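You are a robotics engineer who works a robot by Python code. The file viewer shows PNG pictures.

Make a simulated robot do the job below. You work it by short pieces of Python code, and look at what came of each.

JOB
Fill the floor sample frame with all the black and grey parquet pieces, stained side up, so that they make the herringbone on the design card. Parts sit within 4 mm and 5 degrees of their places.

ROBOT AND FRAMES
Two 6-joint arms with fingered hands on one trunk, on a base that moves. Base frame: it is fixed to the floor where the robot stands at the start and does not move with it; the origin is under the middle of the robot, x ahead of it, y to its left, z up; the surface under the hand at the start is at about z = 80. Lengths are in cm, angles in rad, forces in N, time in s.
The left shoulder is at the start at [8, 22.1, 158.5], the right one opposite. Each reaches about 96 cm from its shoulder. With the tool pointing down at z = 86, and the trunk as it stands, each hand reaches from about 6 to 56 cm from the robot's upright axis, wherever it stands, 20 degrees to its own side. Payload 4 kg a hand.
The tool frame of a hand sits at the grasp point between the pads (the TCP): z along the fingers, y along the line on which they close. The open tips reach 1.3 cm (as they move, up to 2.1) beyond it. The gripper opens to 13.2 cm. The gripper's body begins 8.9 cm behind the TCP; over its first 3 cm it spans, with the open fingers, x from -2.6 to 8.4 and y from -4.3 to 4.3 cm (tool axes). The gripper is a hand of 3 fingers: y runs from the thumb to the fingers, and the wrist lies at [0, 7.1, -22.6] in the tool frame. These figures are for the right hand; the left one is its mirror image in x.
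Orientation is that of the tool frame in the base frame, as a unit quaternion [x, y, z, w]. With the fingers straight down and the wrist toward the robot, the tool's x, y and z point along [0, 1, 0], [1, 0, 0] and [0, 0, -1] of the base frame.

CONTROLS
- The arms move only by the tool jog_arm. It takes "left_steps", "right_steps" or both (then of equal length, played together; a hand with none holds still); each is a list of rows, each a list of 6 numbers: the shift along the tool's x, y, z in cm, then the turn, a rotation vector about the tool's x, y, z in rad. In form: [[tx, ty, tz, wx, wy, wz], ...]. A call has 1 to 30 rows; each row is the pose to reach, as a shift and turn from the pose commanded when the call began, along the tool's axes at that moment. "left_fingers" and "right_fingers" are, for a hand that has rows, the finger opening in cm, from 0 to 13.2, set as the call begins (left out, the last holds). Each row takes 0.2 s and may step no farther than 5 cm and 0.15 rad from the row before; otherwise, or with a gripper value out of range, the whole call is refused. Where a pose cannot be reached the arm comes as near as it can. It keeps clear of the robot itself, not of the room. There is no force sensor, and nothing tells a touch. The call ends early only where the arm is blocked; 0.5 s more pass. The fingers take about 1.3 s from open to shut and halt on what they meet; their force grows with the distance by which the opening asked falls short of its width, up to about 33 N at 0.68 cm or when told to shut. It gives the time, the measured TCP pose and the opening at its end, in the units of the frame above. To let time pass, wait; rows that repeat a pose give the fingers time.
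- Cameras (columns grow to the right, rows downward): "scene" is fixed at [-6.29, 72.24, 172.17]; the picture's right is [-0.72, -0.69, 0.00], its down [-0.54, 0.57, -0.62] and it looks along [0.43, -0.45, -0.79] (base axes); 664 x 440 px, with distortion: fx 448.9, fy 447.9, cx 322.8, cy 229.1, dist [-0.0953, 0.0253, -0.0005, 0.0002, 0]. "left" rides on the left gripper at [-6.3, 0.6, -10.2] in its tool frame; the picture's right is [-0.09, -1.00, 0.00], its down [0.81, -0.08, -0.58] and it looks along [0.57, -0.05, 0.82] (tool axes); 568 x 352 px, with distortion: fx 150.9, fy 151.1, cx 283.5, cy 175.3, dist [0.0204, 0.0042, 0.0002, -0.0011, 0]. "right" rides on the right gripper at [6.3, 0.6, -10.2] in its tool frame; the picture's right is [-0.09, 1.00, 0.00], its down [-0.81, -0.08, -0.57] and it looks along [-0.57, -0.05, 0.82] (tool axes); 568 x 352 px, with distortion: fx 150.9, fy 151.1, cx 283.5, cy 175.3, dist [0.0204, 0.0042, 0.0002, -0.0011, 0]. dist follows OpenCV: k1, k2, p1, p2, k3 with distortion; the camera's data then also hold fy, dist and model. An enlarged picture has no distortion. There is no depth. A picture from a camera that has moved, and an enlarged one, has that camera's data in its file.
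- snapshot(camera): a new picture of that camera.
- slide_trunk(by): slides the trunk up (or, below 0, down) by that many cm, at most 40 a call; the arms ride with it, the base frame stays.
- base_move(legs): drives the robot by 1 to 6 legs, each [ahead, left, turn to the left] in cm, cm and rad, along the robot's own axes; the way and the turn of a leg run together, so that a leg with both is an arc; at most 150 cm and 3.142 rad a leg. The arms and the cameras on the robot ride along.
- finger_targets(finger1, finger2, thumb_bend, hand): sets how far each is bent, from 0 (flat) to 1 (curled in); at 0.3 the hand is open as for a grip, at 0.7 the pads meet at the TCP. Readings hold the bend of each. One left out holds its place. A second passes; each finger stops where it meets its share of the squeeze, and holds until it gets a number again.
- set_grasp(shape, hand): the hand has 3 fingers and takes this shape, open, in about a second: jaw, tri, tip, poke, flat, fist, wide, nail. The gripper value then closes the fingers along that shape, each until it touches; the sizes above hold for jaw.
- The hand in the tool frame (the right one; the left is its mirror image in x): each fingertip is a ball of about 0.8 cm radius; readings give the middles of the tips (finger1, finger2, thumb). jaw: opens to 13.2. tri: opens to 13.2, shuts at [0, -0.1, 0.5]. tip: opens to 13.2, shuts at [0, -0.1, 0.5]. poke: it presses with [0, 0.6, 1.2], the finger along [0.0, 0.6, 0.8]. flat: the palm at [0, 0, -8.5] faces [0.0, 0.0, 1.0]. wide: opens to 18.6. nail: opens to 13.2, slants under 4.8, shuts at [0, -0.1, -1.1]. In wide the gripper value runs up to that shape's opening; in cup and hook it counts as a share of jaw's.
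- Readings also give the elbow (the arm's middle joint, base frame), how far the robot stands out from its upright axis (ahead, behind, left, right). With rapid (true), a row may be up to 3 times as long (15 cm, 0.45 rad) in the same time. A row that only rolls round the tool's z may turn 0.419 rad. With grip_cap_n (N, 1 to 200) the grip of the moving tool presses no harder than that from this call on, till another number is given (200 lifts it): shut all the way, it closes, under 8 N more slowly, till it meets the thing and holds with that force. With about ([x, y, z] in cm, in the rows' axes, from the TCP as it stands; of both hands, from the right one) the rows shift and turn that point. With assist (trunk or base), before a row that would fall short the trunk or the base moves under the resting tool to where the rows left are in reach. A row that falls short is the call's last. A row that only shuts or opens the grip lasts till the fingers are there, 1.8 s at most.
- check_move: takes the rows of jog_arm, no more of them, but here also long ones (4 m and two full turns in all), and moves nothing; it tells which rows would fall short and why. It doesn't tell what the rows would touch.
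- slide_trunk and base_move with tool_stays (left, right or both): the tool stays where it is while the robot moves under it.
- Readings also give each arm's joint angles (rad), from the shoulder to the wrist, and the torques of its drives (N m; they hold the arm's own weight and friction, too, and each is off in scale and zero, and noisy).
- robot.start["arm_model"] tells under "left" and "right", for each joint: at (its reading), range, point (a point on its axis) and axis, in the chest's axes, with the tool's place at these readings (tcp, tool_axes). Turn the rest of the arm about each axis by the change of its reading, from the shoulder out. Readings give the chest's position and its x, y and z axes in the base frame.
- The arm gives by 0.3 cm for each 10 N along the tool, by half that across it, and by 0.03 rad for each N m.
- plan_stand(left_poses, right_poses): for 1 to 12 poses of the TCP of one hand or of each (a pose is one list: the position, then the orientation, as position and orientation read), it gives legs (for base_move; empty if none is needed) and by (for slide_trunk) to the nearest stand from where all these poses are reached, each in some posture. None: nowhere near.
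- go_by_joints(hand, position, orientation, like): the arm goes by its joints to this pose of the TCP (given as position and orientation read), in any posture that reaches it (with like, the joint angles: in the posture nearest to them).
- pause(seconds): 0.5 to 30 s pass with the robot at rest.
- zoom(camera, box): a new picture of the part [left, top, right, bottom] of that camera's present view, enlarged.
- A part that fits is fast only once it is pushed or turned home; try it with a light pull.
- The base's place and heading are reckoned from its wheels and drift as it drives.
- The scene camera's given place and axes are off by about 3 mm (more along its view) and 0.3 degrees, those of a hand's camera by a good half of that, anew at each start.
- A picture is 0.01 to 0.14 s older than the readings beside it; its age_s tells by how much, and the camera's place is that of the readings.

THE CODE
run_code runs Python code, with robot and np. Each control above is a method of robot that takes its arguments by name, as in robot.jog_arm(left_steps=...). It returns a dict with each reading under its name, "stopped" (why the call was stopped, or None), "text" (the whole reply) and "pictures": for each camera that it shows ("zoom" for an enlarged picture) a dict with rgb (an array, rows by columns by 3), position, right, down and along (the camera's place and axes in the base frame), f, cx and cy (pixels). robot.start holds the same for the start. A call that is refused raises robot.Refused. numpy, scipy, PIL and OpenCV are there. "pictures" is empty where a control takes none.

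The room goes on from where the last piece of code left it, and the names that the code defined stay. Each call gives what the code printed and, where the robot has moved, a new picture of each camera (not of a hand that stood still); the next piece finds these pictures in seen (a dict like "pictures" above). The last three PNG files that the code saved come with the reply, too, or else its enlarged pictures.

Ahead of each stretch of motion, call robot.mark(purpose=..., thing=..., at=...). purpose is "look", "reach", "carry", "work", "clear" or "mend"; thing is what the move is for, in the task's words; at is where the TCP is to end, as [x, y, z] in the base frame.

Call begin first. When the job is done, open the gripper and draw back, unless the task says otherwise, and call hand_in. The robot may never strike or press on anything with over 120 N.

Request:
begin()

```text
The code runs in /workdir/runs/start0.
t: 0.0
left_position: [62.19, 25.68, 98.5]
left_orientation: [0.707, 0.707, -0.001, -0.002]
left_grip_width: 13.18
left_shape: jaw
left_bend: [0.3, 0.3, 0.3]
left_fingertips: [[-1.18, 7.3, 0.56], [1.23, 7.39, 0.48], [0.05, -7.48, 0.35]]
left_joint angles: [0.059, 0.791, 0.0, 0.489, -0.042, -1.974, -0.063]
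left_joint torques: [-0.61, 16.37, 0.28, 8.36, 0.12, -0.47, 0.05]
left_elbow: [37.33, 23.65, 134.53]
right_position: [60.88, -30.47, 98.62]
right_orientation: [0.707, 0.707, -0.001, 0.0]
right_grip_width: 13.17
right_shape: jaw
right_bend: [0.3, 0.3, 0.3]
right_fingertips: [[1.2, 7.36, 0.52], [-1.18, 7.36, 0.5], [0.03, -7.49, 0.36]]
right_joint angles: [0.138, 0.728, 0.0, 0.607, -0.098, -2.025, -0.15]
right_joint torques: [-0.23, 20.63, 0.98, 6.38, -0.32, -0.29, -0.07]
right_elbow: [35.7, -25.87, 132.87]
trunk travel left (down, up): [-83.8, 0.2]
robot x, y, heading: [-0.1, -0.19, 0.001]
stands out: [75.0, 29.0, 29.9, 34.8]
chest position: [0.48, 0.08, 158.63]
chest axes: [[1.0, 0.0, -0.0037], [0.0, 1.0, 0.0001], [0.0037, -0.0001, 1.0]]
at 0 s; pictures: scene, right, left
```

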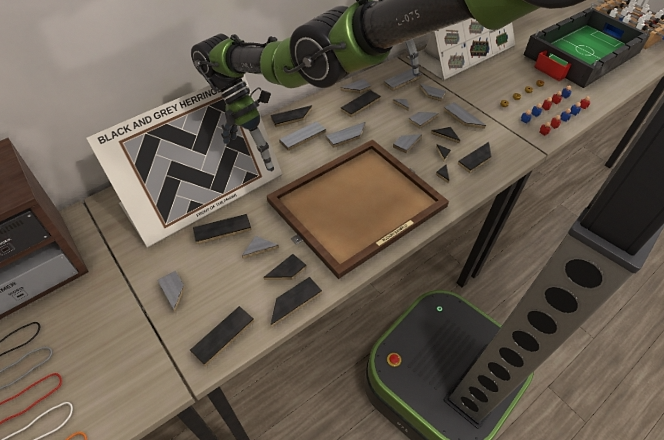

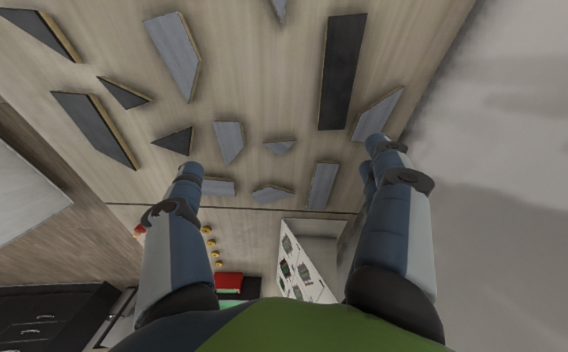

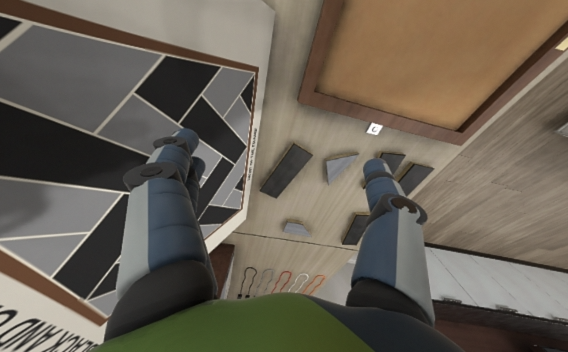

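```python
import numpy as np, cv2, pickle
from PIL import Image
print(robot.start.keys())
for k,v in robot.start['pictures'].items():
    print(k,{a:(b if a!='rgb' else b.shape) for a,b in v.items()})
print(robot.start['arm_model'])
z=robot.zoom(camera='scene',box=[80,70,300,260])
Image.fromarray(z['pictures']['zoom']['rgb']).save('card.png')
print({a:(b if a!='rgb' else b.shape) for a,b in z['pictures']['zoom'].items()})
z2=robot.zoom(camera='scene',box=[260,50,510,200])
Image.fromarray(z2['pictures']['zoom']['rgb']).save('right.png')
z3=robot.zoom(camera='scene',box=[140,200,360,380])
Image.fromarray(z3['pictures']['zoom']['rgb']).save('left.png')
```

```text
dict_keys(['stopped', 'text', 't', 'left_position', 'left_orientation', 'left_grip_width', 'left_shape', 'left_bend', 'left_fingertips', 'left_joint angles', 'left_joint torques', 'left_elbow', 'right_position', 'right_orientation', 'right_grip_width', 'right_shape', 'right_bend', 'right_fingertips', 'right_joint angles', 'right_joint torques', 'right_elbow', 'trunk travel left (down, up)', 'robot x, y, heading', 'stands out', 'chest position', 'chest axes', 'pictures', 'arm_model'])
scene {'position': array([ -6.29,  72.24, 172.17]), 'right': array([-0.7236, -0.6902,  0.    ]), 'down': array([-0.5424,  0.5686, -0.6185]), 'along': array([ 0.4269, -0.4475, -0.7858]), 'f': 448.9, 'cx': 322.8, 'cy': 229.1, 'fy': 447.9, 'dist': array([-0.0953,  0.0253, -0.0005,  0.0002,  0.    ]), 'model': 'radial', 'age_s': 0.029, 'rgb': (440, 664, 3)}
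right {'position': array([ 61.58, -24.08, 108.88]), 'right': array([ 0.9957, -0.0925, -0.0022]), 'down': array([-0.0743, -0.8141,  0.5759]), 'along': array([-0.055 , -0.5732, -0.8176]), 'f': 150.9, 'cx': 283.5, 'cy': 175.3, 'fy': 151.1, 'dist': array([ 0.0204,  0.0042,  0.0002, -0.0011,  0.    ]), 'model': 'radial', 'age_s': 0.02, 'rgb': (352, 568, 3)}
left {'position': array([ 62.66,  19.47, 108.78]), 'right': array([-0.9958, -0.0916,  0.0021]), 'down': array([-0.0738,  0.8149,  0.5749]), 'along': array([-0.0544,  0.5723, -0.8182]), 'f': 150.9, 'cx': 283.5, 'cy': 175.3, 'fy': 151.1, 'dist': array([ 0.0204,  0.0042,  0.0002, -0.0011,  0.    ]), 'model': 'radial', 'age_s': 0.036, 'rgb': (352, 568, 3)}
{'left': {'at': [0.06004, 0.79063, 0.0, 0.48922, -0.04171, -1.97432, -0.06266], 'range': [[-1.8675, 1.8675], [-1.15192, 2.16421], [0.0, 0.0], [0.03491, 2.56563], [-2.86234, 2.86234], [-2.00713, 2.00713], [-3.00197, 3.00197]], 'point': [[7.37, 22.1, 10.4], [7.41, 22.1, 0.04], [15.42, 22.58, -7.84], [36.77, 23.86, -23.53], [46.17, 24.42, -30.27], [68.43, 25.76, -36.86], [63.97, 25.76, -42.25]], 'axis': [[-0.0037, 0.0001, 1.0], [0.0601, -0.9982, 0.0003], [0.0, 0.0, 0.0], [0.0601, -0.9982, 0.0003], [-0.9573, -0.0575, 0.2834], [0.0482, -0.998, -0.0397], [0.6382, 0.0002, 0.7699]], 'slides': [False, False, False, False, False, False, False], 'tcp': [61.5, 25.76, -59.47], 'tool_axes': [[0.0, 1.0, -0.0003], [1.0, 0.0, 0.006], [0.006, -0.0003, -1.0]]}, 'right': {'at': [0.13788, 0.72815, 0.0, 0.6079, -0.09809, -2.02528, -0.14923], 'range': [[-1.8675, 1.8675], [-1.15192, 2.16421], [0.0, 0.0], [0.03491, 2.56563], [-2.86234, 2.86234], [-2.00713, 2.00713], [-3.00197, 3.00197]], 'point': [[7.37, -22.06, 10.41], [7.41, -22.06, 0.04], [14.86, -23.09, -8.32], [35.03, -25.89, -25.31], [44.72, -27.23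, -31.51], [67.15, -30.34, -36.84], [62.68, -30.34, -42.23]], 'axis': [[0.0037, -0.0001, -1.0], [-0.1375, -0.9905, -0.0004], [0.0, 0.0, 0.0], [-0.1375, -0.9905, -0.0004], [0.9642, -0.1337, -0.2289], [-0.1146, -0.9889, 0.095], [-0.6381, -0.0001, -0.77]], 'slides': [False, False, False, False, False, False, False], 'tcp': [60.21, -30.34, -59.44], 'tool_axes': [[0.0001, 1.0, -0.0001], [1.0, -0.0001, 0.0061], [0.0061, -0.0001, -1.0]]}}
{'position': array([ -6.29,  72.24, 172.17]), 'right': array([-0.7236, -0.6902,  0.    ]), 'down': array([-0.5424,  0.5686, -0.6185]), 'along': array([ 0.4269, -0.4475, -0.7858]), 'f': 1001.2, 'cx': 638.8, 'cy': 369.2, 'age_s': 0.029, 'rgb': (441, 664, 3)}
at 0 s; pictures: card.png, right.png, left.png
```

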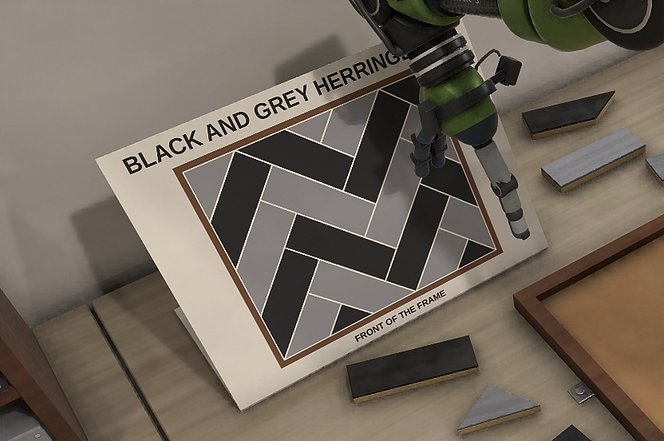

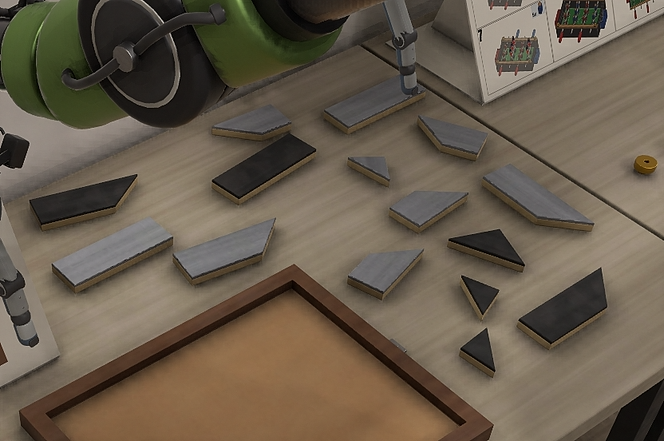

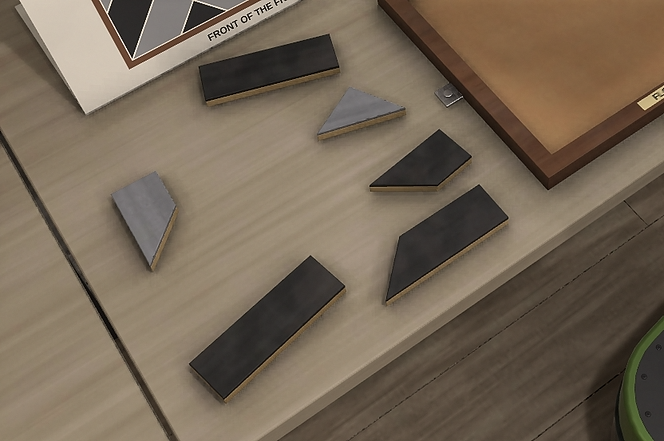

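```python
import os
def proj(pic,P):
    P=np.asarray(P,float); d=P-pic['position']
    x=d@pic['right']; y=d@pic['down']; zz=d@pic['along']
    x=x/zz; y=y/zz
    fy=pic.get('fy',pic['f'])
    if pic.get('dist') is not None:
        k1,k2,p1,p2,k3=pic['dist']; r2=x*x+y*y
        s=1+k1*r2+k2*r2*r2+k3*r2**3
        x,y=x*s+2*p1*x*y+p2*(r2+2*x*x), y*s+p1*(r2+2*y*y)+2*p2*x*y
    return np.stack([pic['f']*x+pic['cx'],fy*y+pic['cy']],-1),zz
def ray(pic,uv):
    uv=np.asarray(uv,float).reshape(-1,2)
    fy=pic.get('fy',pic['f'])
    if pic.get('dist') is not None:
        K=np.array([[pic['f'],0,pic['cx']],[0,fy,pic['cy']],[0,0,1]])
        n=cv2.undistortPointsIter(uv.reshape(-1,1,2),K,np.array(pic['dist']),None,None,(3,50,1e-9)).reshape(-1,2)
    else:
        n=np.stack([(uv[:,0]-pic['cx'])/pic['f'],(uv[:,1]-pic['cy'])/fy],-1)
    return n[:,:1]*pic['right']+n[:,1:]*pic['down']+pic['along']
def back(pic,uv,z):
    d=ray(pic,uv); t=(z-pic['position'][2])/d[:,2]
    return pic['position']+d*t[:,None]
def zoom(cam,box):
    return robot.zoom(camera=cam,box=[int(round(b)) for b in box])['pictures']['zoom']
def tiles(cam,box,w=110,h=73,ov=10):
    out=[]
    l,t,r,b=box
    nx=int(np.ceil((r-l-ov)/(w-ov))); ny=int(np.ceil((b-t-ov)/(h-ov)))
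    for y in np.linspace(t,b-h,max(ny,1)):
        for x in np.linspace(l,r-w,max(nx,1)):
            out.append(zoom(cam,[x,y,x+w,y+h]))
    return out
def warp(pics,P):
    acc=np.zeros(P.shape[:2]+(3,),np.float32); W=np.zeros(P.shape[:2],np.float32)
    for p in pics:
        uv,zz=proj(p,P); uv=uv.astype(np.float32)
        h,w=p['rgb'].shape[:2]
        m=np.minimum(np.minimum(uv[...,0]-1,w-2-uv[...,0]),np.minimum(uv[...,1]-1,h-2-uv[...,1]))
        m=np.clip(m,0,40)*(zz>0)
        if m.max()<=0: continue
        im=cv2.remap(p['rgb'],uv[...,0],uv[...,1],cv2.INTER_LINEAR).astype(np.float32)
        acc+=im*m[...,None]; W+=m
    return (acc/np.maximum(W,1e-6)[...,None]).astype(np.uint8)
def ortho(pics,xr,yr,z,s=10):
    # picture: up = +x, left = +y ; pixel (col,row) -> x=xr[1]-row/s, y=yr[1]-col/s
    rows=np.arange(int((xr[1]-xr[0])*s)); cols=np.arange(int((yr[1]-yr[0])*s))
    X=xr[1]-rows[:,None]/s+0*cols[None]; Y=yr[1]-cols[None]/s+0*rows[:,None]
    return warp(pics,np.stack([X,Y,np.full_like(X,z)],-1))
def save(im,n): Image.fromarray(im).save(n)
T0=tiles('scene',[80,55,510,375])
print(len(T0),T0[0]['f'],T0[0]['rgb'].shape)
pickle.dump(T0,open('T0.pkl','wb'))
o=ortho(T0,(25,85),(-65,60),81,12); save(o,'ortho.png')
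```

```text
25 2503.0 (441, 664, 3)
at 0 s; pictures: ortho.png
```

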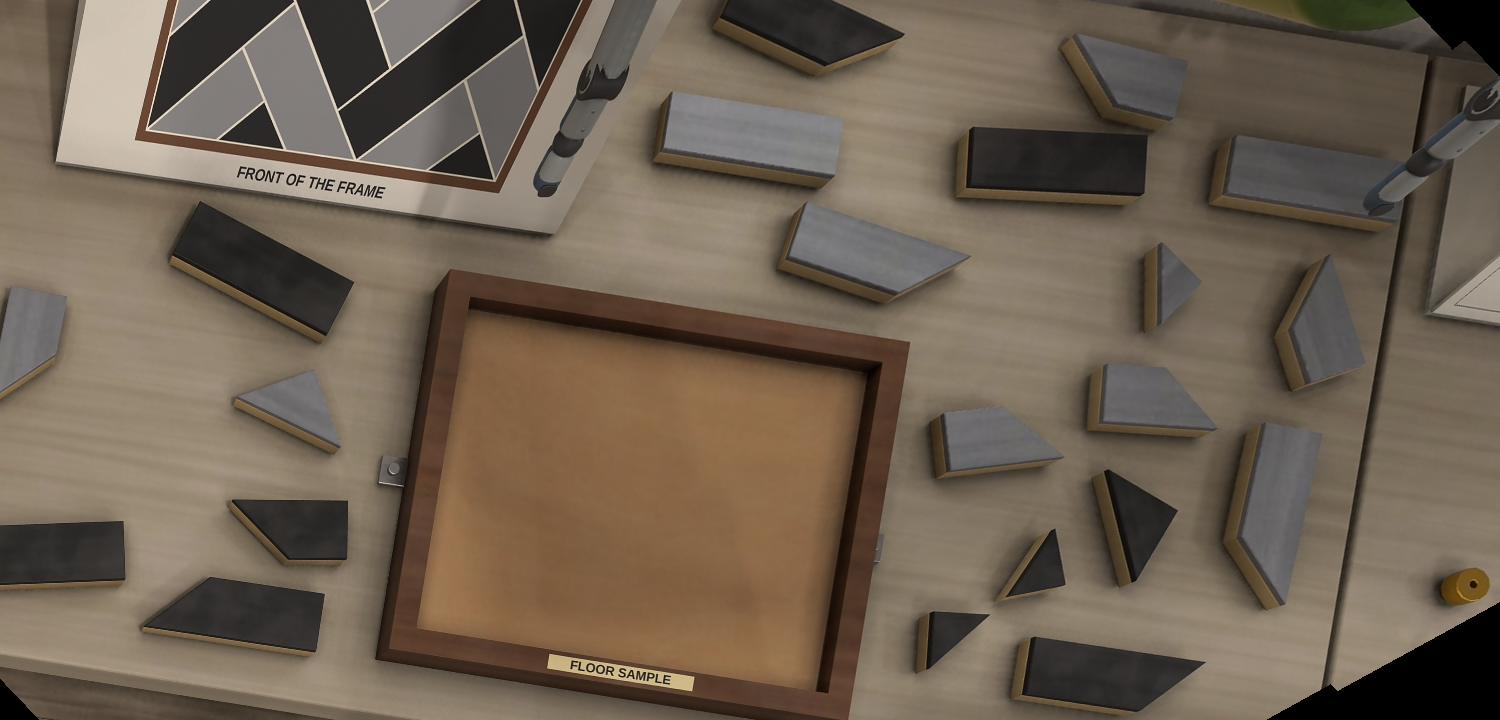

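```python
o=ortho(T0,(20,95),(-65,75),81,10); save(o,'ortho.png')
zc=zoom('scene',[110,80,280,240]); save(zc['rgb'],'card.png'); print(zc['rgb'].shape)
L0=robot.snapshot(camera='left')['pictures']['left']
R0=robot.snapshot(camera='right')['pictures']['right']
zl=zoom('left',[0,0,290,352]); save(zl['rgb'],'cardL.png'); print(zl['rgb'].shape)
```

```text
(441, 664, 3)
(351, 568, 3)
at 0 s; pictures: ortho.png, card.png, cardL.png
```

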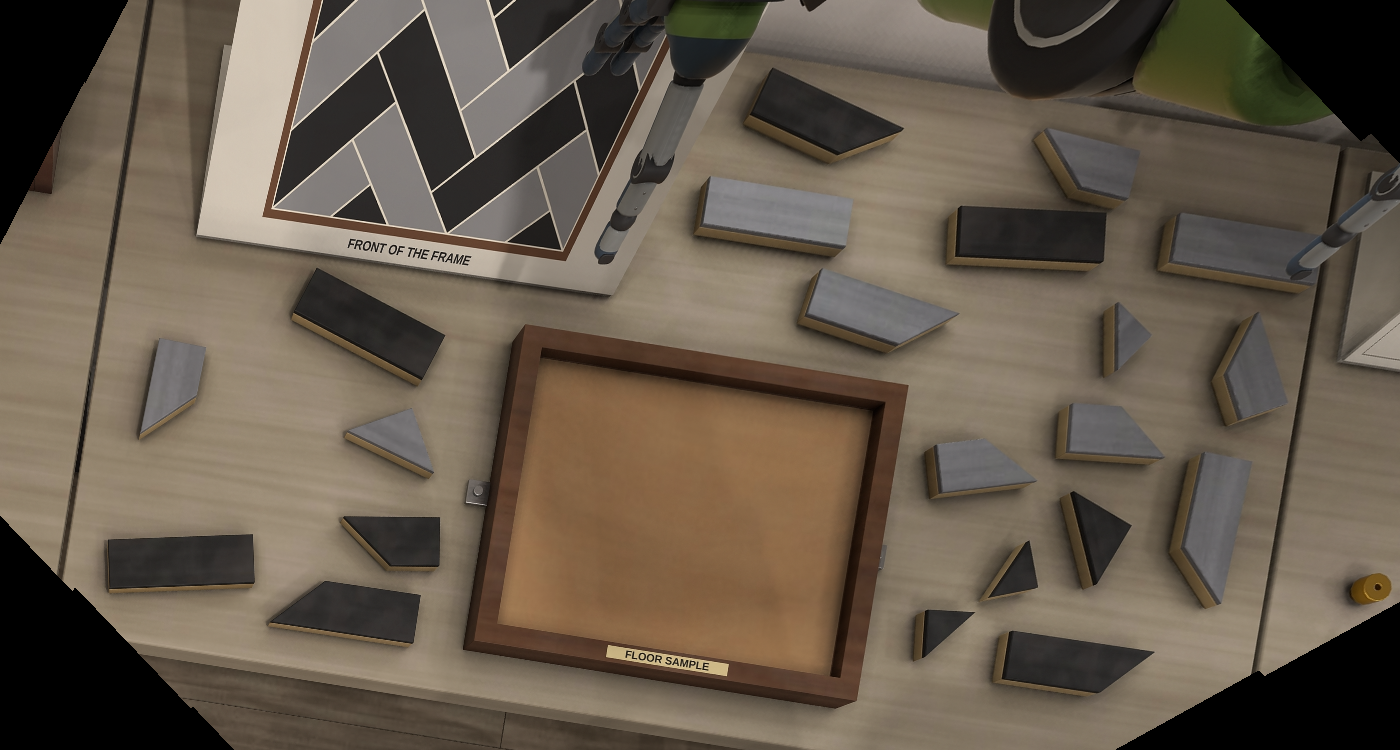

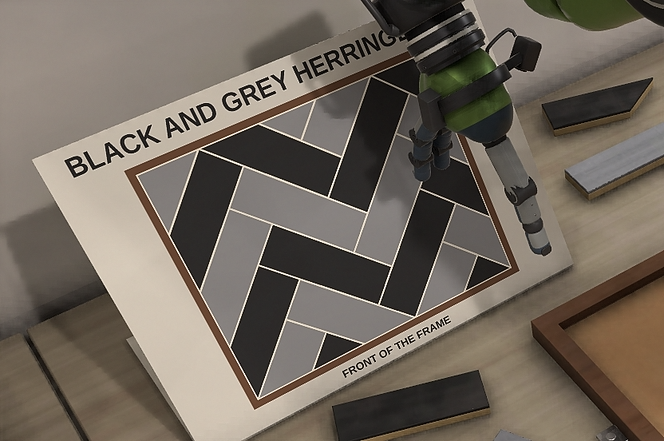

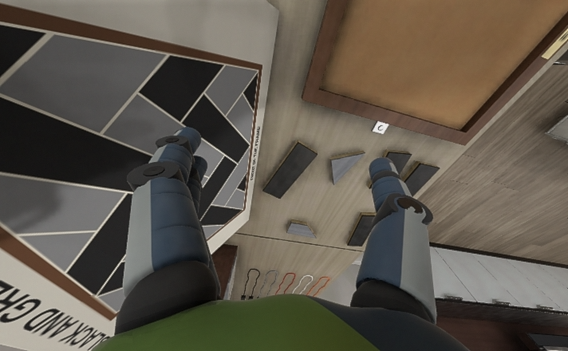

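```python
from scipy.optimize import least_squares
# card: bottom edge from ortho at z=81: (197,235),(611,296)
pb=np.array([[95-23.5,75-19.7,81],[95-29.6,75-61.1,81]])
cam=T0[0]['position']
pb=cam+(pb-cam)*((80.3-cam[2])/(81-cam[2]))
u=pb[1]-pb[0]; u/=np.linalg.norm(u); print(pb,u)
h=np.cross([0,0,1],u); print(h)
def cardpts(tilt,uv,pic):
    v=h*np.cos(tilt)+np.array([0,0,1])*np.sin(tilt); n=np.cross(u,v)
    d=ray(pic,uv); t=((pb[0]-pic['position'])@n)/(d@n)
    P=pic['position']+d*t[:,None]-pb[0]
    return np.stack([P@u,P@v],-1),v
for tilt in np.radians([35,40,45,50,55,60,65]):
    print(np.degrees(tilt),cardpts(tilt,[[125,171],[256,409],[519,269],[408,54]],zc)[0].round(2).tolist())
```

```text
[[72.09726884 55.16993529 80.3       ]
 [65.95043326 13.45206757 80.3       ]] [-0.14576917 -0.98931863  0.        ]
[ 0.98931863 -0.14576917  0.        ]
35.0 [[7.21, 27.9], [6.17, 2.04], [36.55, 2.27], [38.05, 27.67]]
40.0 [[6.96, 27.21], [6.16, 2.03], [36.48, 2.26], [37.2, 26.99]]
45.0 [[6.72, 26.75], [6.14, 2.03], [36.42, 2.26], [36.39, 26.54]]
50.0 [[6.49, 26.5], [6.12, 2.04], [36.35, 2.28], [35.6, 26.29]]
55.0 [[6.26, 26.46], [6.1, 2.08], [36.28, 2.31], [34.82, 26.25]]
59.99999999999999 [[6.03, 26.61], [6.09, 2.13], [36.21, 2.37], [34.04, 26.41]]
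65.0 [[5.8, 26.98], [6.07, 2.2], [36.13, 2.45], [33.24, 26.78]]
at 0 s; pictures: none, as the robot has not moved
```

```python
tilt=np.radians(58.3)
v=h*np.cos(tilt)+np.array([0,0,1])*np.sin(tilt)
s=28
A,B=np.meshgrid(np.arange(4,40,1/s),np.arange(29,0,-1/s))
Pc=pb[0]+A[...,None]*u+B[...,None]*v
cs=warp(T0,Pc); save(cs,'card.png')
TL0=tiles('left',[0,0,290,352],w=95,h=59)
cl=warp(TL0,Pc); save(cl,'cardL.png')
```

```text
at 0 s; pictures: card.png, cardL.png
```

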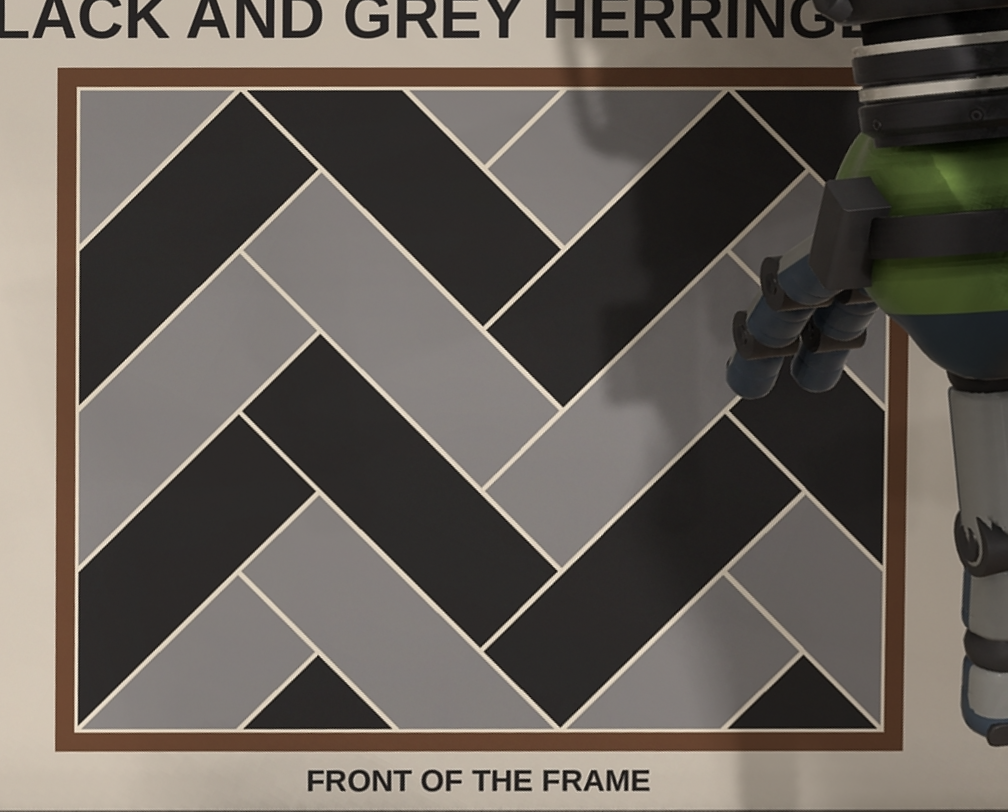

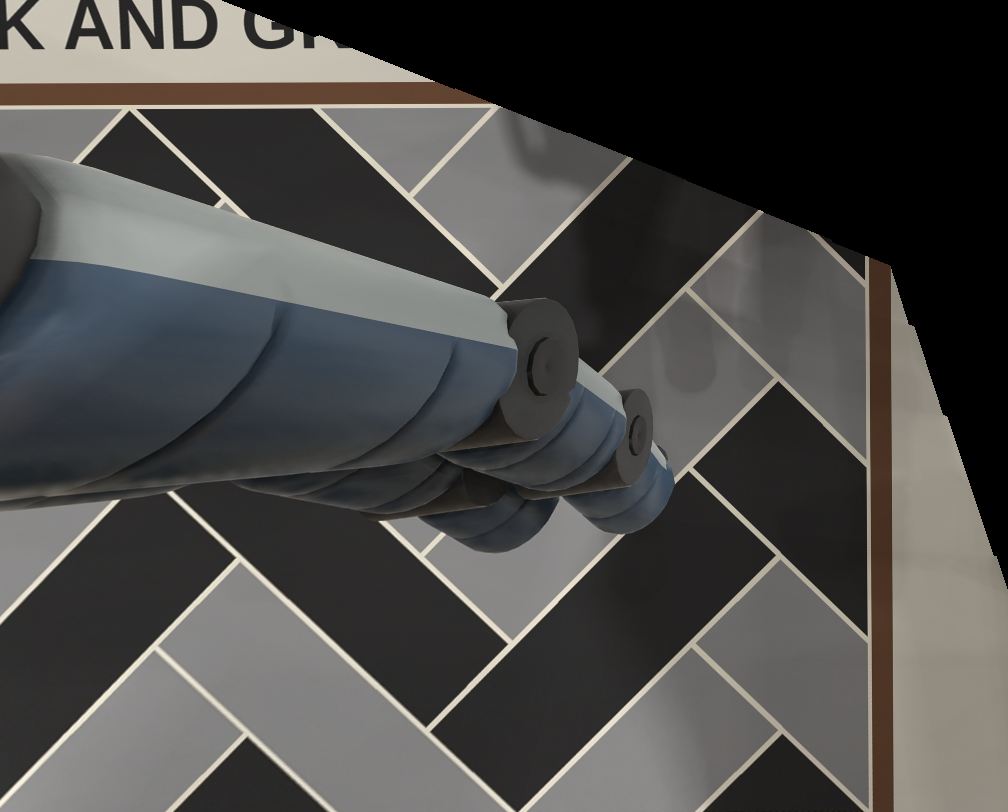

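```python
TR0=tiles('right',[0,0,440,230],w=95,h=59)
TL0=TL0+tiles('left',[280,0,568,260],w=95,h=59)
pickle.dump((T0,TL0,TR0),open('T0.pkl','wb'))
save(ortho(TR0,(25,90),(-65,0),81,14),'oR.png')
save(ortho(TL0,(25,80),(0,70),81,14),'oL.png')
a=zoom('scene',[230,225,340,298]); b=zoom('right',[130,0,225,59]); c=zoom('right',[140,110,235,169])
W=np.zeros((441+352,1140,3),np.uint8); W[:441,:664]=a['rgb']; W[441:441+b['rgb'].shape[0],:568]=b['rgb']; W[441:441+c['rgb'].shape[0],570:570+568]=c['rgb']; save(W,'det.png')
```

```text
at 0 s; pictures: oR.png, oL.png, det.png
```

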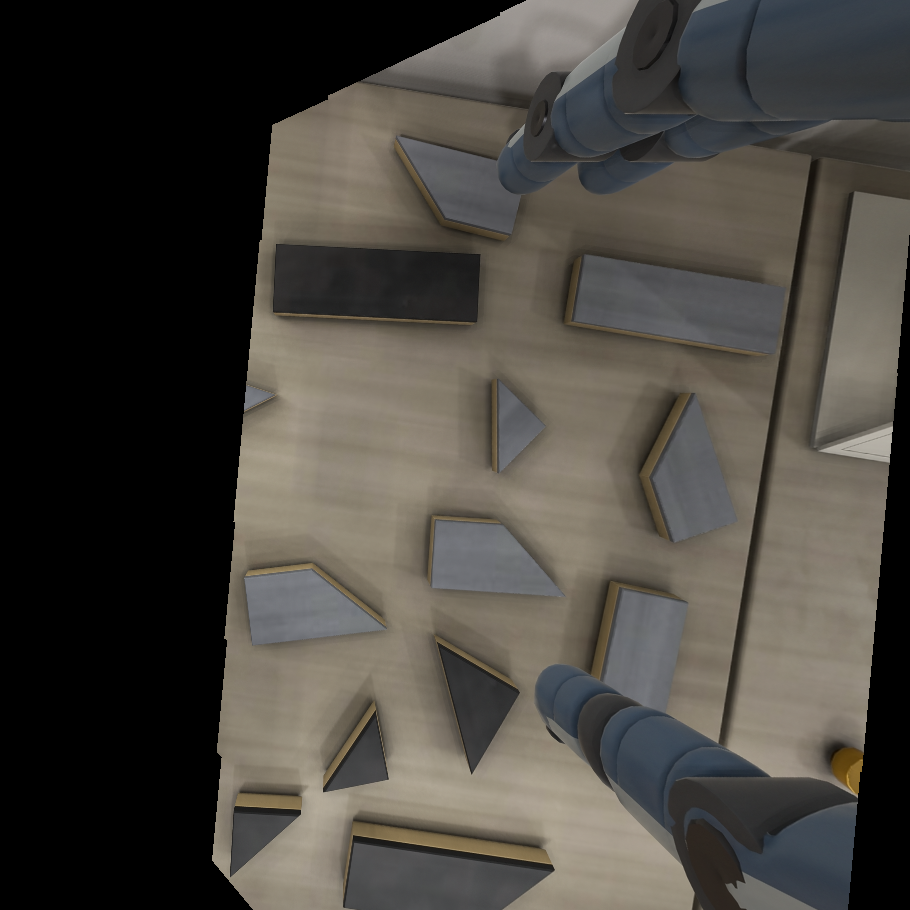

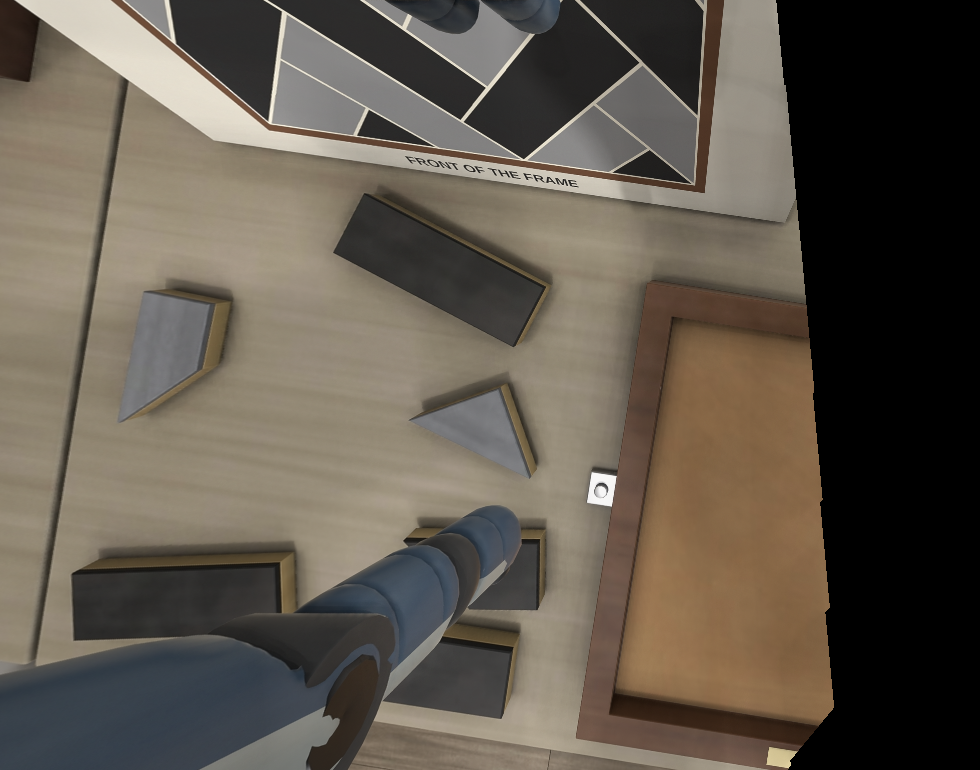

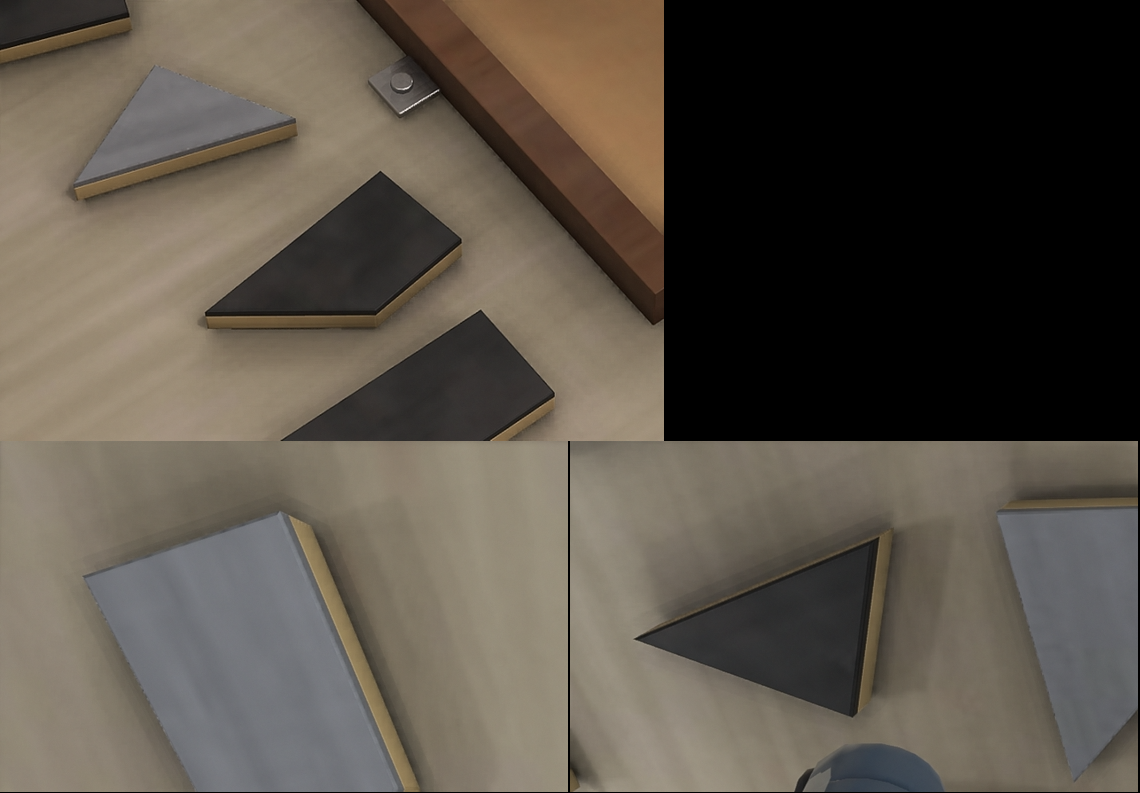

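```python
lib=r'''
import numpy as np, cv2
from scipy.spatial.transform import Rotation as Rot
from scipy.optimize import least_squares
from PIL import Image
SL={1:('g',[(0,8),(0,6),(2,8)]),2:('k',[(0,6),(0,4),(3,7),(2,8)]),3:('g',[(0,4),(0,2),(3,5),(2,6)]),4:('k',[(0,2),(0,0),(3,3),(2,4)]),
5:('g',[(0,0),(2,0),(3,1),(2,2)]),6:('k',[(2,0),(4,0),(3,1)]),7:('g',[(2,2),(4,0),(6,0),(3,3)]),8:('k',[(2,4),(5,1),(6,2),(3,5)]),
9:('g',[(2,6),(5,3),(6,4),(3,7)]),10:('k',[(2,8),(5,5),(6,6),(4,8)]),11:('g',[(4,8),(5,7),(6,8)]),12:('g',[(5,7),(6,6),(8,8),(6,8)]),
13:('k',[(5,5),(6,4),(9,7),(8,8)]),14:('g',[(5,3),(6,2),(9,5),(8,6)]),15:('k',[(5,1),(6,0),(9,3),(8,4)]),16:('g',[(6,0),(8,0),(9,1),(8,2)]),
17:('k',[(8,0),(10,0),(9,1)]),18:('g',[(8,2),(10,0),(10,2),(9,3)]),19:('k',[(8,4),(10,2),(10,4),(9,5)]),20:('g',[(8,6),(10,4),(10,6),(9,7)]),21:('k',[(8,8),(10,6),(10,8)])}
def area(p):
    p=np.asarray(p,float);q=np.roll(p,-1,0);return 0.5*np.sum(p[:,0]*q[:,1]-p[:,1]*q[:,0])
def centroid(p):
    p=np.asarray(p,float);q=np.roll(p,-1,0);c=p[:,0]*q[:,1]-p[:,1]*q[:,0];return ((p+q)*c[:,None]).sum(0)/(3*c.sum())
def normals(p):
    e=np.roll(p,-1,0)-p;e=e/np.linalg.norm(e,axis=1)[:,None];return np.stack([e[:,1],-e[:,0]],1)
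def inset(p,g):
    p=np.asarray(p,float);n=normals(p);m=np.roll(n,1,0)
    return p-g*(n+m)/(1+(n*m).sum(1))[:,None]
def R2(t): return np.array([[np.cos(t),-np.sin(t)],[np.sin(t),np.cos(t)]])
def templ(k,a,g):
    p=np.array(SL[k][1],float)*a; return inset(p-centroid(p),g)
def place(p,pose): return p@R2(pose[2]).T+np.asarray(pose[:2])
def wrap(t): return (t+np.pi)%(2*np.pi)-np.pi
class View:
    def __init__(s,tl,name=''):
        s.tl=tl;s.name=name;p=tl[0];s.p0=np.array(p['position'],float)
        M=np.array([p['right'],p['down'],p['along']],float).T
        U,_,Vt=np.linalg.svd(M);s.R0=U@Vt;s.set(np.zeros(6))
    def pose(s,c): return s.p0+s.R0@c[:3], s.R0@Rot.from_rotvec(c[3:]).as_matrix()
    def set(s,c): s.c=np.array(c,float);s.p,s.R=s.pose(s.c)
    def norm(s,P):
        d=(P-s.p)@s.R; return d[...,:2]/d[...,2:],d[...,2]
    def sample(s,P):
        sh=P.shape[:-1]
        n,zz=s.norm(P.reshape(sh[0],-1,3))
        acc=np.zeros(n.shape[:2]+(3,),np.float32);W=np.zeros(n.shape[:2],np.float32)
        for t in s.tl:
            x,y=n[...,0],n[...,1]
            if t.get('dist') is not None:
                k1,k2,p1,p2,k3=t['dist'];r2=x*x+y*y;q=1+k1*r2+k2*r2*r2
                x,y=x*q+2*p1*x*y+p2*(r2+2*x*x),y*q+p1*(r2+2*y*y)+2*p2*x*y
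            u=(t['f']*x+t['cx']).astype(np.float32);v=(t.get('fy',t['f'])*y+t['cy']).astype(np.float32)
            h,w=t['rgb'].shape[:2]
            m=np.clip(np.minimum(np.minimum(u-1,w-2-u),np.minimum(v-1,h-2-v)),0,40)*(zz>0)
            if m.max()<=0: continue
            m=m*(t['f']/1000)**4
            acc+=cv2.remap(t['rgb'],u,v,cv2.INTER_LINEAR).astype(np.float32)*m[...,None];W+=m
        out=acc/np.maximum(W,1e-9)[...,None]
        return out.reshape(sh+(3,)),(W>0).reshape(sh)
    def back(s,n,z,c=None):
        p,R=(s.p,s.R) if c is None else s.pose(c)
        d=np.c_[n,np.ones(len(n))]@R.T
        return p+d*((z-p[2])/d[:,2])[:,None]
def edge_pts(V,A,B,nrm,z,rng=0.5,step=0.25,end=0.5,kind='stain',avg=0.12):
    # colour transitions across the edge A-B (3D at height z); gives normalised image points
    L=np.linalg.norm(B-A);e=(B-A)/L
    if L<2*end+0.2: return np.zeros((0,2))
    ts=np.arange(end,L-end+1e-6,step);ss=np.arange(-rng,rng+1e-6,0.01);aa=np.linspace(-avg,avg,5)
    P=A+(ts[:,None,None]+aa[None,:,None])[...,None]*e+ss[None,None,:,None]*nrm
    P=np.concatenate([P,np.full(P.shape[:-1]+(1,),z)],-1)
    C,ok=V.sample(P);C=C.mean(1);ok=ok.all((1,2))
    out=[]
    from scipy.ndimage import gaussian_filter1d as gf
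    for i in np.where(ok)[0]:
        c=C[i]
        if kind=='k': f=c.mean(1)+ (c[:,0]-c[:,2])
        elif kind=='g': f=(c[:,0]-c[:,2])*2.0
        elif kind=='up': f=c.mean(1)
        elif kind=='dn': f=-c.mean(1)
        else: f=kind(c)
        d=gf(f,3,order=1,mode='nearest');j=np.argmax(d)
        if j<4 or j>len(ss)-5 or d[j]<0.9: continue
        lo=j
        while lo>0 and d[lo]>0.5*d[j]: lo-=1
        hi=j
        while hi<len(d)-1 and d[hi]>0.5*d[j]: hi+=1
        wv=np.clip(d[lo:hi+1]-0.5*d[j],0,None);s0=(wv*ss[lo:hi+1]).sum()/wv.sum()
        out.append(np.r_[A+ts[i]*e+s0*nrm,z])
    if not out: return np.zeros((0,2))
    return V.norm(np.array(out))[0]
def orthoV(V,c,size,z,s=20,ang=0):
    # c centre, size (along up, along right); up = +x turned by ang
    up=np.array([np.cos(ang),np.sin(ang)]);rt=np.array([np.sin(ang),-np.cos(ang)])
    r=np.arange(int(size[0]*s));q=np.arange(int(size[1]*s))
    P=np.asarray(c[:2])+(size[0]/2-r[:,None,None]/s)*up+(q[None,:,None]/s-size[1]/2)*rt
    im=V.sample(np.concatenate([P,np.full(P.shape[:2]+(1,),z)],-1))[0]
    im=np.ascontiguousarray(np.clip(im,0,255).astype(np.uint8))
    def px(p):
        d=np.asarray(p)[...,:2]-np.asarray(c[:2]);return np.stack([(d@rt+size[1]/2)*s,(size[0]/2-d@up)*s],-1)
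    return im,px
def poly(im,pts,col=(255,0,0),th=1,closed=True):
    cv2.polylines(im,[np.round(np.asarray(pts)*16).astype(np.int32)],closed,col,th,cv2.LINE_AA,4)
'''
open('lib.py','w').write(lib); exec(lib)
raw={'L1':('k',[(317,268),(444,335),(421,378),(293,312)]),'L2':('g',[(159,338),(206,347),(197,394),(139,433)]),'L3':('g',[(346,431),(412,408),(434,471)]),
'L4':('k',[(344,517),(440,517),(440,565),(391,565)]),'L5':('k',[(108,540),(253,534),(255,583),(110,588)]),'L6':('k',[(324,581),(421,594),(414,641),(270,621)]),
'R1':('k',[(771,68),(904,128),(840,152),(751,112)]),'R2':('g',[(709,177),(852,199),(845,246),(702,224)]),'R3':('g',[(821,268),(959,313),(897,344),(806,314)]),
'R4':('k',[(961,206),(1106,212),(1104,260),(959,255)]),'R5':('g',[(1047,128),(1140,151),(1130,199),(1083,188)]),'R6':('g',[(1180,212),(1323,235),(1316,282),(1173,259)]),
'R7':('g',[(1118,301),(1152,335),(1117,369)]),'R8':('g',[(1258,312),(1289,403),(1243,418),(1227,372)]),'R9':('g',[(1073,403),(1121,404),(1166,456),(1070,452)]),
'R10':('g',[(1204,451),(1252,460),(1222,602),(1185,545)]),'R11':('g',[(937,444),(985,437),(1038,481),(941,491)]),'R12':('k',[(1074,491),(1131,524),(1098,583)]),
'R13':('k',[(1029,540),(1039,586),(989,594)]),'R14':('k',[(926,609),(975,611),(925,657)]),'R15':('k',[(1011,630),(1155,651),(1101,691),(1005,678)])}
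def kabsch(p,q):
    pc,qc=p.mean(0),q.mean(0);a,b=p-pc,q-qc
    t=np.arctan2((a[:,0]*b[:,1]-a[:,1]*b[:,0]).sum(),(a*b).sum());pose=np.r_[qc-R2(t)@pc,t]
    return pose,np.sqrt(((place(p,pose)-q)**2).sum(1).mean())
cand={}
for n,(c,px_) in raw.items():
    q=np.array([(95-r/10,75-cc/10) for cc,r in px_])
    if area(q)<0:q=q[::-1]
    cand[n]=[]
    for k,(ck,pk) in SL.items():
        assert area(pk)>0
        if ck!=c or len(pk)!=len(q): continue
        for r in range(len(q)):
            pose,e=kabsch(templ(k,3.5,0.06),np.roll(q,r,0))
            if e<0.4: cand[n].append((k,pose,e))
    print(n,c,[(k,p[:2].round(1).tolist(),round(np.degrees(p[2])),round(e,2)) for k,p,e in cand[n]])
```

```text
L1 k [(8, [62.7, 38.1], -73, np.float64(0.19)), (8, [62.7, 38.1], 107, np.float64(0.19)), (13, [62.7, 38.1], -163, np.float64(0.19)), (13, [62.7, 38.1], 17, np.float64(0.19)), (15, [62.7, 38.1], -163, np.float64(0.19)), (15, [62.7, 38.1], 17, np.float64(0.19))]
L2 g [(5, [57.1, 57.8], -56, np.float64(0.06)), (12, [57.1, 57.8], 124, np.float64(0.06)), (16, [57.1, 57.8], -56, np.float64(0.06)), (18, [57.1, 57.8], -146, np.float64(0.06)), (20, [57.1, 57.8], -146, np.float64(0.06))]
L3 g [(1, [51.3, 35.3], -160, np.float64(0.09))]
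L4 k [(19, [41.2, 34.8], 135, np.float64(0.05))]
L5 k [(8, [38.9, 56.8], -43, np.float64(0.11)), (8, [38.9, 56.8], 137, np.float64(0.11)), (13, [38.9, 56.8], -133, np.float64(0.11)), (13, [38.9, 56.8], 47, np.float64(0.11)), (15, [38.9, 56.8], -133, np.float64(0.11)), (15, [38.9, 56.8], 47, np.float64(0.11))]
L6 k [(2, [33.9, 39.4], -143, np.float64(0.07)), (4, [33.9, 39.4], -143, np.float64(0.07)), (10, [33.9, 39.4], -53, np.float64(0.07))]
R1 k [(2, [83.6, -6.8], 21, np.float64(0.03)), (4, [83.6, -6.8], 21, np.float64(0.03)), (10, [83.6, -6.8], 111, np.float64(0.03))]
R2 g [(9, [73.8, -2.7], -54, np.float64(0.14)), (9, [73.8, -2.7], 126, np.float64(0.14)), (14, [73.8, -2.7], -144, np.float64(0.14)), (14, [73.8, -2.7], 36, np.float64(0.14))]
R3 g [(3, [64.2, -12.2], 27, np.float64(0.1)), (7, [64.2, -12.2], -63, np.float64(0.1))]
R4 k [(8, [71.7, -28.2], -47, np.float64(0.11)), (8, [71.7, -28.2], 133, np.float64(0.11)), (13, [71.7, -28.2], -137, np.float64(0.11)), (13, [71.7, -28.2], 43, np.float64(0.11)), (15, [71.7, -28.2], -137, np.float64(0.11)), (15, [71.7, -28.2], 43, np.float64(0.11))]
R5 g [(5, [78.7, -34.9], -149, np.float64(0.09)), (12, [78.7, -34.9], 31, np.float64(0.09)), (16, [78.7, -34.9], -149, np.float64(0.09)), (18, [78.7, -34.9], 121, np.float64(0.09)), (20, [78.7, -34.9], 121, np.float64(0.09))]
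R6 g [(9, [70.3, -49.8], -54, np.float64(0.13)), (9, [70.3, -49.8], 126, np.float64(0.13)), (14, [70.3, -49.8], -144, np.float64(0.13)), (14, [70.3, -49.8], 36, np.float64(0.13))]
R7 g [(11, [61.5, -37.9], -1, np.float64(0.06))]
R8 g [(5, [57.6, -50.6], 153, np.float64(0.06)), (12, [57.6, -50.6], -27, np.float64(0.06)), (16, [57.6, -50.6], 153, np.float64(0.06)), (18, [57.6, -50.6], 63, np.float64(0.06)), (20, [57.6, -50.6], 63, np.float64(0.06))]
R9 g [(5, [51.8, -35.9], 42, np.float64(0.09)), (12, [51.8, -35.9], -138, np.float64(0.09)), (16, [51.8, -35.9], 42, np.float64(0.09)), (18, [51.8, -35.9], -48, np.float64(0.09)), (20, [51.8, -35.9], -48, np.float64(0.09))]
R10 g [(3, [43.4, -46.7], -57, np.float64(0.1)), (7, [43.4, -46.7], -147, np.float64(0.1))]
R11 g [(5, [48.4, -22.7], 51, np.float64(0.08)), (12, [48.4, -22.7], -129, np.float64(0.08)), (16, [48.4, -22.7], 51, np.float64(0.08)), (18, [48.4, -22.7], -39, np.float64(0.08)), (20, [48.4, -22.7], -39, np.float64(0.08))]
R12 k [(21, [41.7, -35.1], -120, np.float64(0.09))]
R13 k [(6, [37.7, -26.9], 145, np.float64(0.14)), (17, [37.7, -26.9], 145, np.float64(0.14))]
R14 k [(6, [32.4, -19.2], -47, np.float64(0.07)), (17, [32.4, -19.2], -47, np.float64(0.07))]
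R15 k [(2, [28.9, -31.9], 37, np.float64(0.07)), (4, [28.9, -31.9], 37, np.float64(0.07)), (10, [28.9, -31.9], 127, np.float64(0.07))]
at 0 s; pictures: none, as the robot has not moved
```

```python
VS=View(T0,'scene');VL=View(TL0,'left');VR=View(TR0,'right')
names=list(raw); PK={n:cand[n][0][0] for n in names}; PP={n:cand[n][0][1].copy() for n in names}
G=dict(a=3.5,g=0.08,zt=81.0,ts=0.3,th=1.2)
def piece_obs(V,k,pose,zt,G,rng=0.5,bottom=True):
    p=place(templ(k,G['a'],G['g']),pose);N=normals(p);obs=[]
    for i in range(len(p)):
        A,B=p[i],p[(i+1)%len(p)]
        d=V.p-np.r_[(A+B)/2,zt];fac=d[:2]@N[i]/d[2]
        lvl=1 if fac>0 else 0
        n=edge_pts(V,A,B,N[i],zt-lvl*G['ts'],rng=rng,kind=SL[k][0])
        if len(n): obs.append((i,lvl,n))
        if bottom and fac>0.35:
            n=edge_pts(V,A,B,N[i],zt-G['th'],rng=min(rng,0.25),kind=lambda c:-(c[:,0]-c[:,2])*2)
            if len(n): obs.append((i,2,n))
    return obs
use={'scene':names,'left':['L1','L2','L3','L4','L5'],'right':['R4','R5','R6','R7','R8','R9','R10','R11','R12','R13','R14','R15']}
Vs=[VS,VL,VR]
def BA(rng):
    O=[(vi,n,o) for vi,V in enumerate(Vs) for n in use[V.name] for o in piece_obs(V,PK[n],PP[n],G['zt'],G,rng)]
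    x0=np.r_[[G[q] for q in ('a','g','zt','ts','th')],np.concatenate([V.c for V in Vs]),np.concatenate([PP[n] for n in names])]
    def res(x,split=False):
        a,g,zt,ts,th=x[:5];C=x[5:23].reshape(3,6);PO=x[23:].reshape(-1,3);r=[]
        pl={n:place(templ(PK[n],a,g),PO[i]) for i,n in enumerate(names)};NN={n:normals(pl[n]) for n in names}
        for vi,n,(i,lvl,pts) in O:
            X=Vs[vi].back(pts,zt-[0,ts,th][lvl],C[vi])[:,:2]
            r.append((X-pl[n][i])@NN[n][i]/0.03/2)
        if split: return r
        pr=C/np.array([[.3,.3,.5,.005,.005,.005],[.2,.2,.2,.005,.005,.005],[.2,.2,.2,.005,.005,.005]])
        return np.r_[np.concatenate(r),pr.ravel()]
    S=least_squares(res,x0,loss='soft_l1',f_scale=1.0,max_nfev=25)
    x=S.x
    for q,vv in zip(('a','g','zt','ts','th'),x[:5]):G[q]=float(vv)
    for V,c in zip(Vs,x[5:23].reshape(3,6)):V.set(c)
    for n,p in zip(names,x[23:].reshape(-1,3)):PP[n]=p.copy()
    r=res(x,True)
    print(G,[V.c.round(4).tolist() for V in Vs],[round(float(np.median(np.abs(np.concatenate([rr for rr,o in zip(r,O) if o[0]==vi]))))*0.06,3) for vi in range(3)])
import time;t=time.time()
for rng in (0.9,0.5,0.3): BA(rng)
print(time.time()-t)
def show(V,c,size,z,s,items,ang=0):
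    im,px=orthoV(V,c,size,z,s,ang)
    for p in items: poly(im,px(p))
    return im
pl=[place(templ(PK[n],G['a'],G['g']),PP[n]) for n in names]
save(show(VS,(57,3),(68,128),G['zt'],12,pl),'o1.png');save(show(VR,(55,-35),(60,46),G['zt'],18,pl),'o2.png');save(show(VL,(50,42),(40,50),G['zt'],18,pl),'o3.png')
```

```text
{'a': 3.434687058222759, 'g': 0.04597505016226984, 'zt': 80.90345402881444, 'ts': 0.39001285659140733, 'th': 1.3025724704470114} [[-0.0916, 0.0032, 0.137, -0.0008, 0.0018, -0.002], [-0.9074, 0.3736, -0.7489, 0.0191, 0.0061, -0.0094], [0.4135, -1.2994, -0.1148, -0.042, 0.0053, -0.0071]] [0.007, 0.05, 0.162]
{'a': 1.728700550613977, 'g': 0.0019292718053596268, 'zt': 87.25917870275751, 'ts': 0.15954419021645855, 'th': 0.6251099023197315} [[-0.1709, -15.4411, 60.9996, -0.0074, 0.0059, 0.0043], [0.1222, -12.1511, -0.1169, 0.0225, 0.0071, -0.0036], [-0.4018, -14.4537, -0.5058, -0.0438, 0.0008, -0.0057]] [0.005, 0.02, 0.044]
{'a': 1.192697281807119, 'g': 0.0054099779947074855, 'zt': 89.5206570747236, 'ts': 0.12398689072114244, 'th': 0.4411276036239006} [[-0.1816, -20.2463, 80.5697, -0.0024, 0.0054, 0.0035], [0.2643, -16.0751, -0.0666, 0.0239, 0.011, -0.0041], [-0.0424, -18.3261, -0.7801, -0.0382, -0.0081, -0.0051]] [0.004, 0.019, 0.037]
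41.88502383232117
at 0 s; pictures: o1.png, o2.png, o3.png
```

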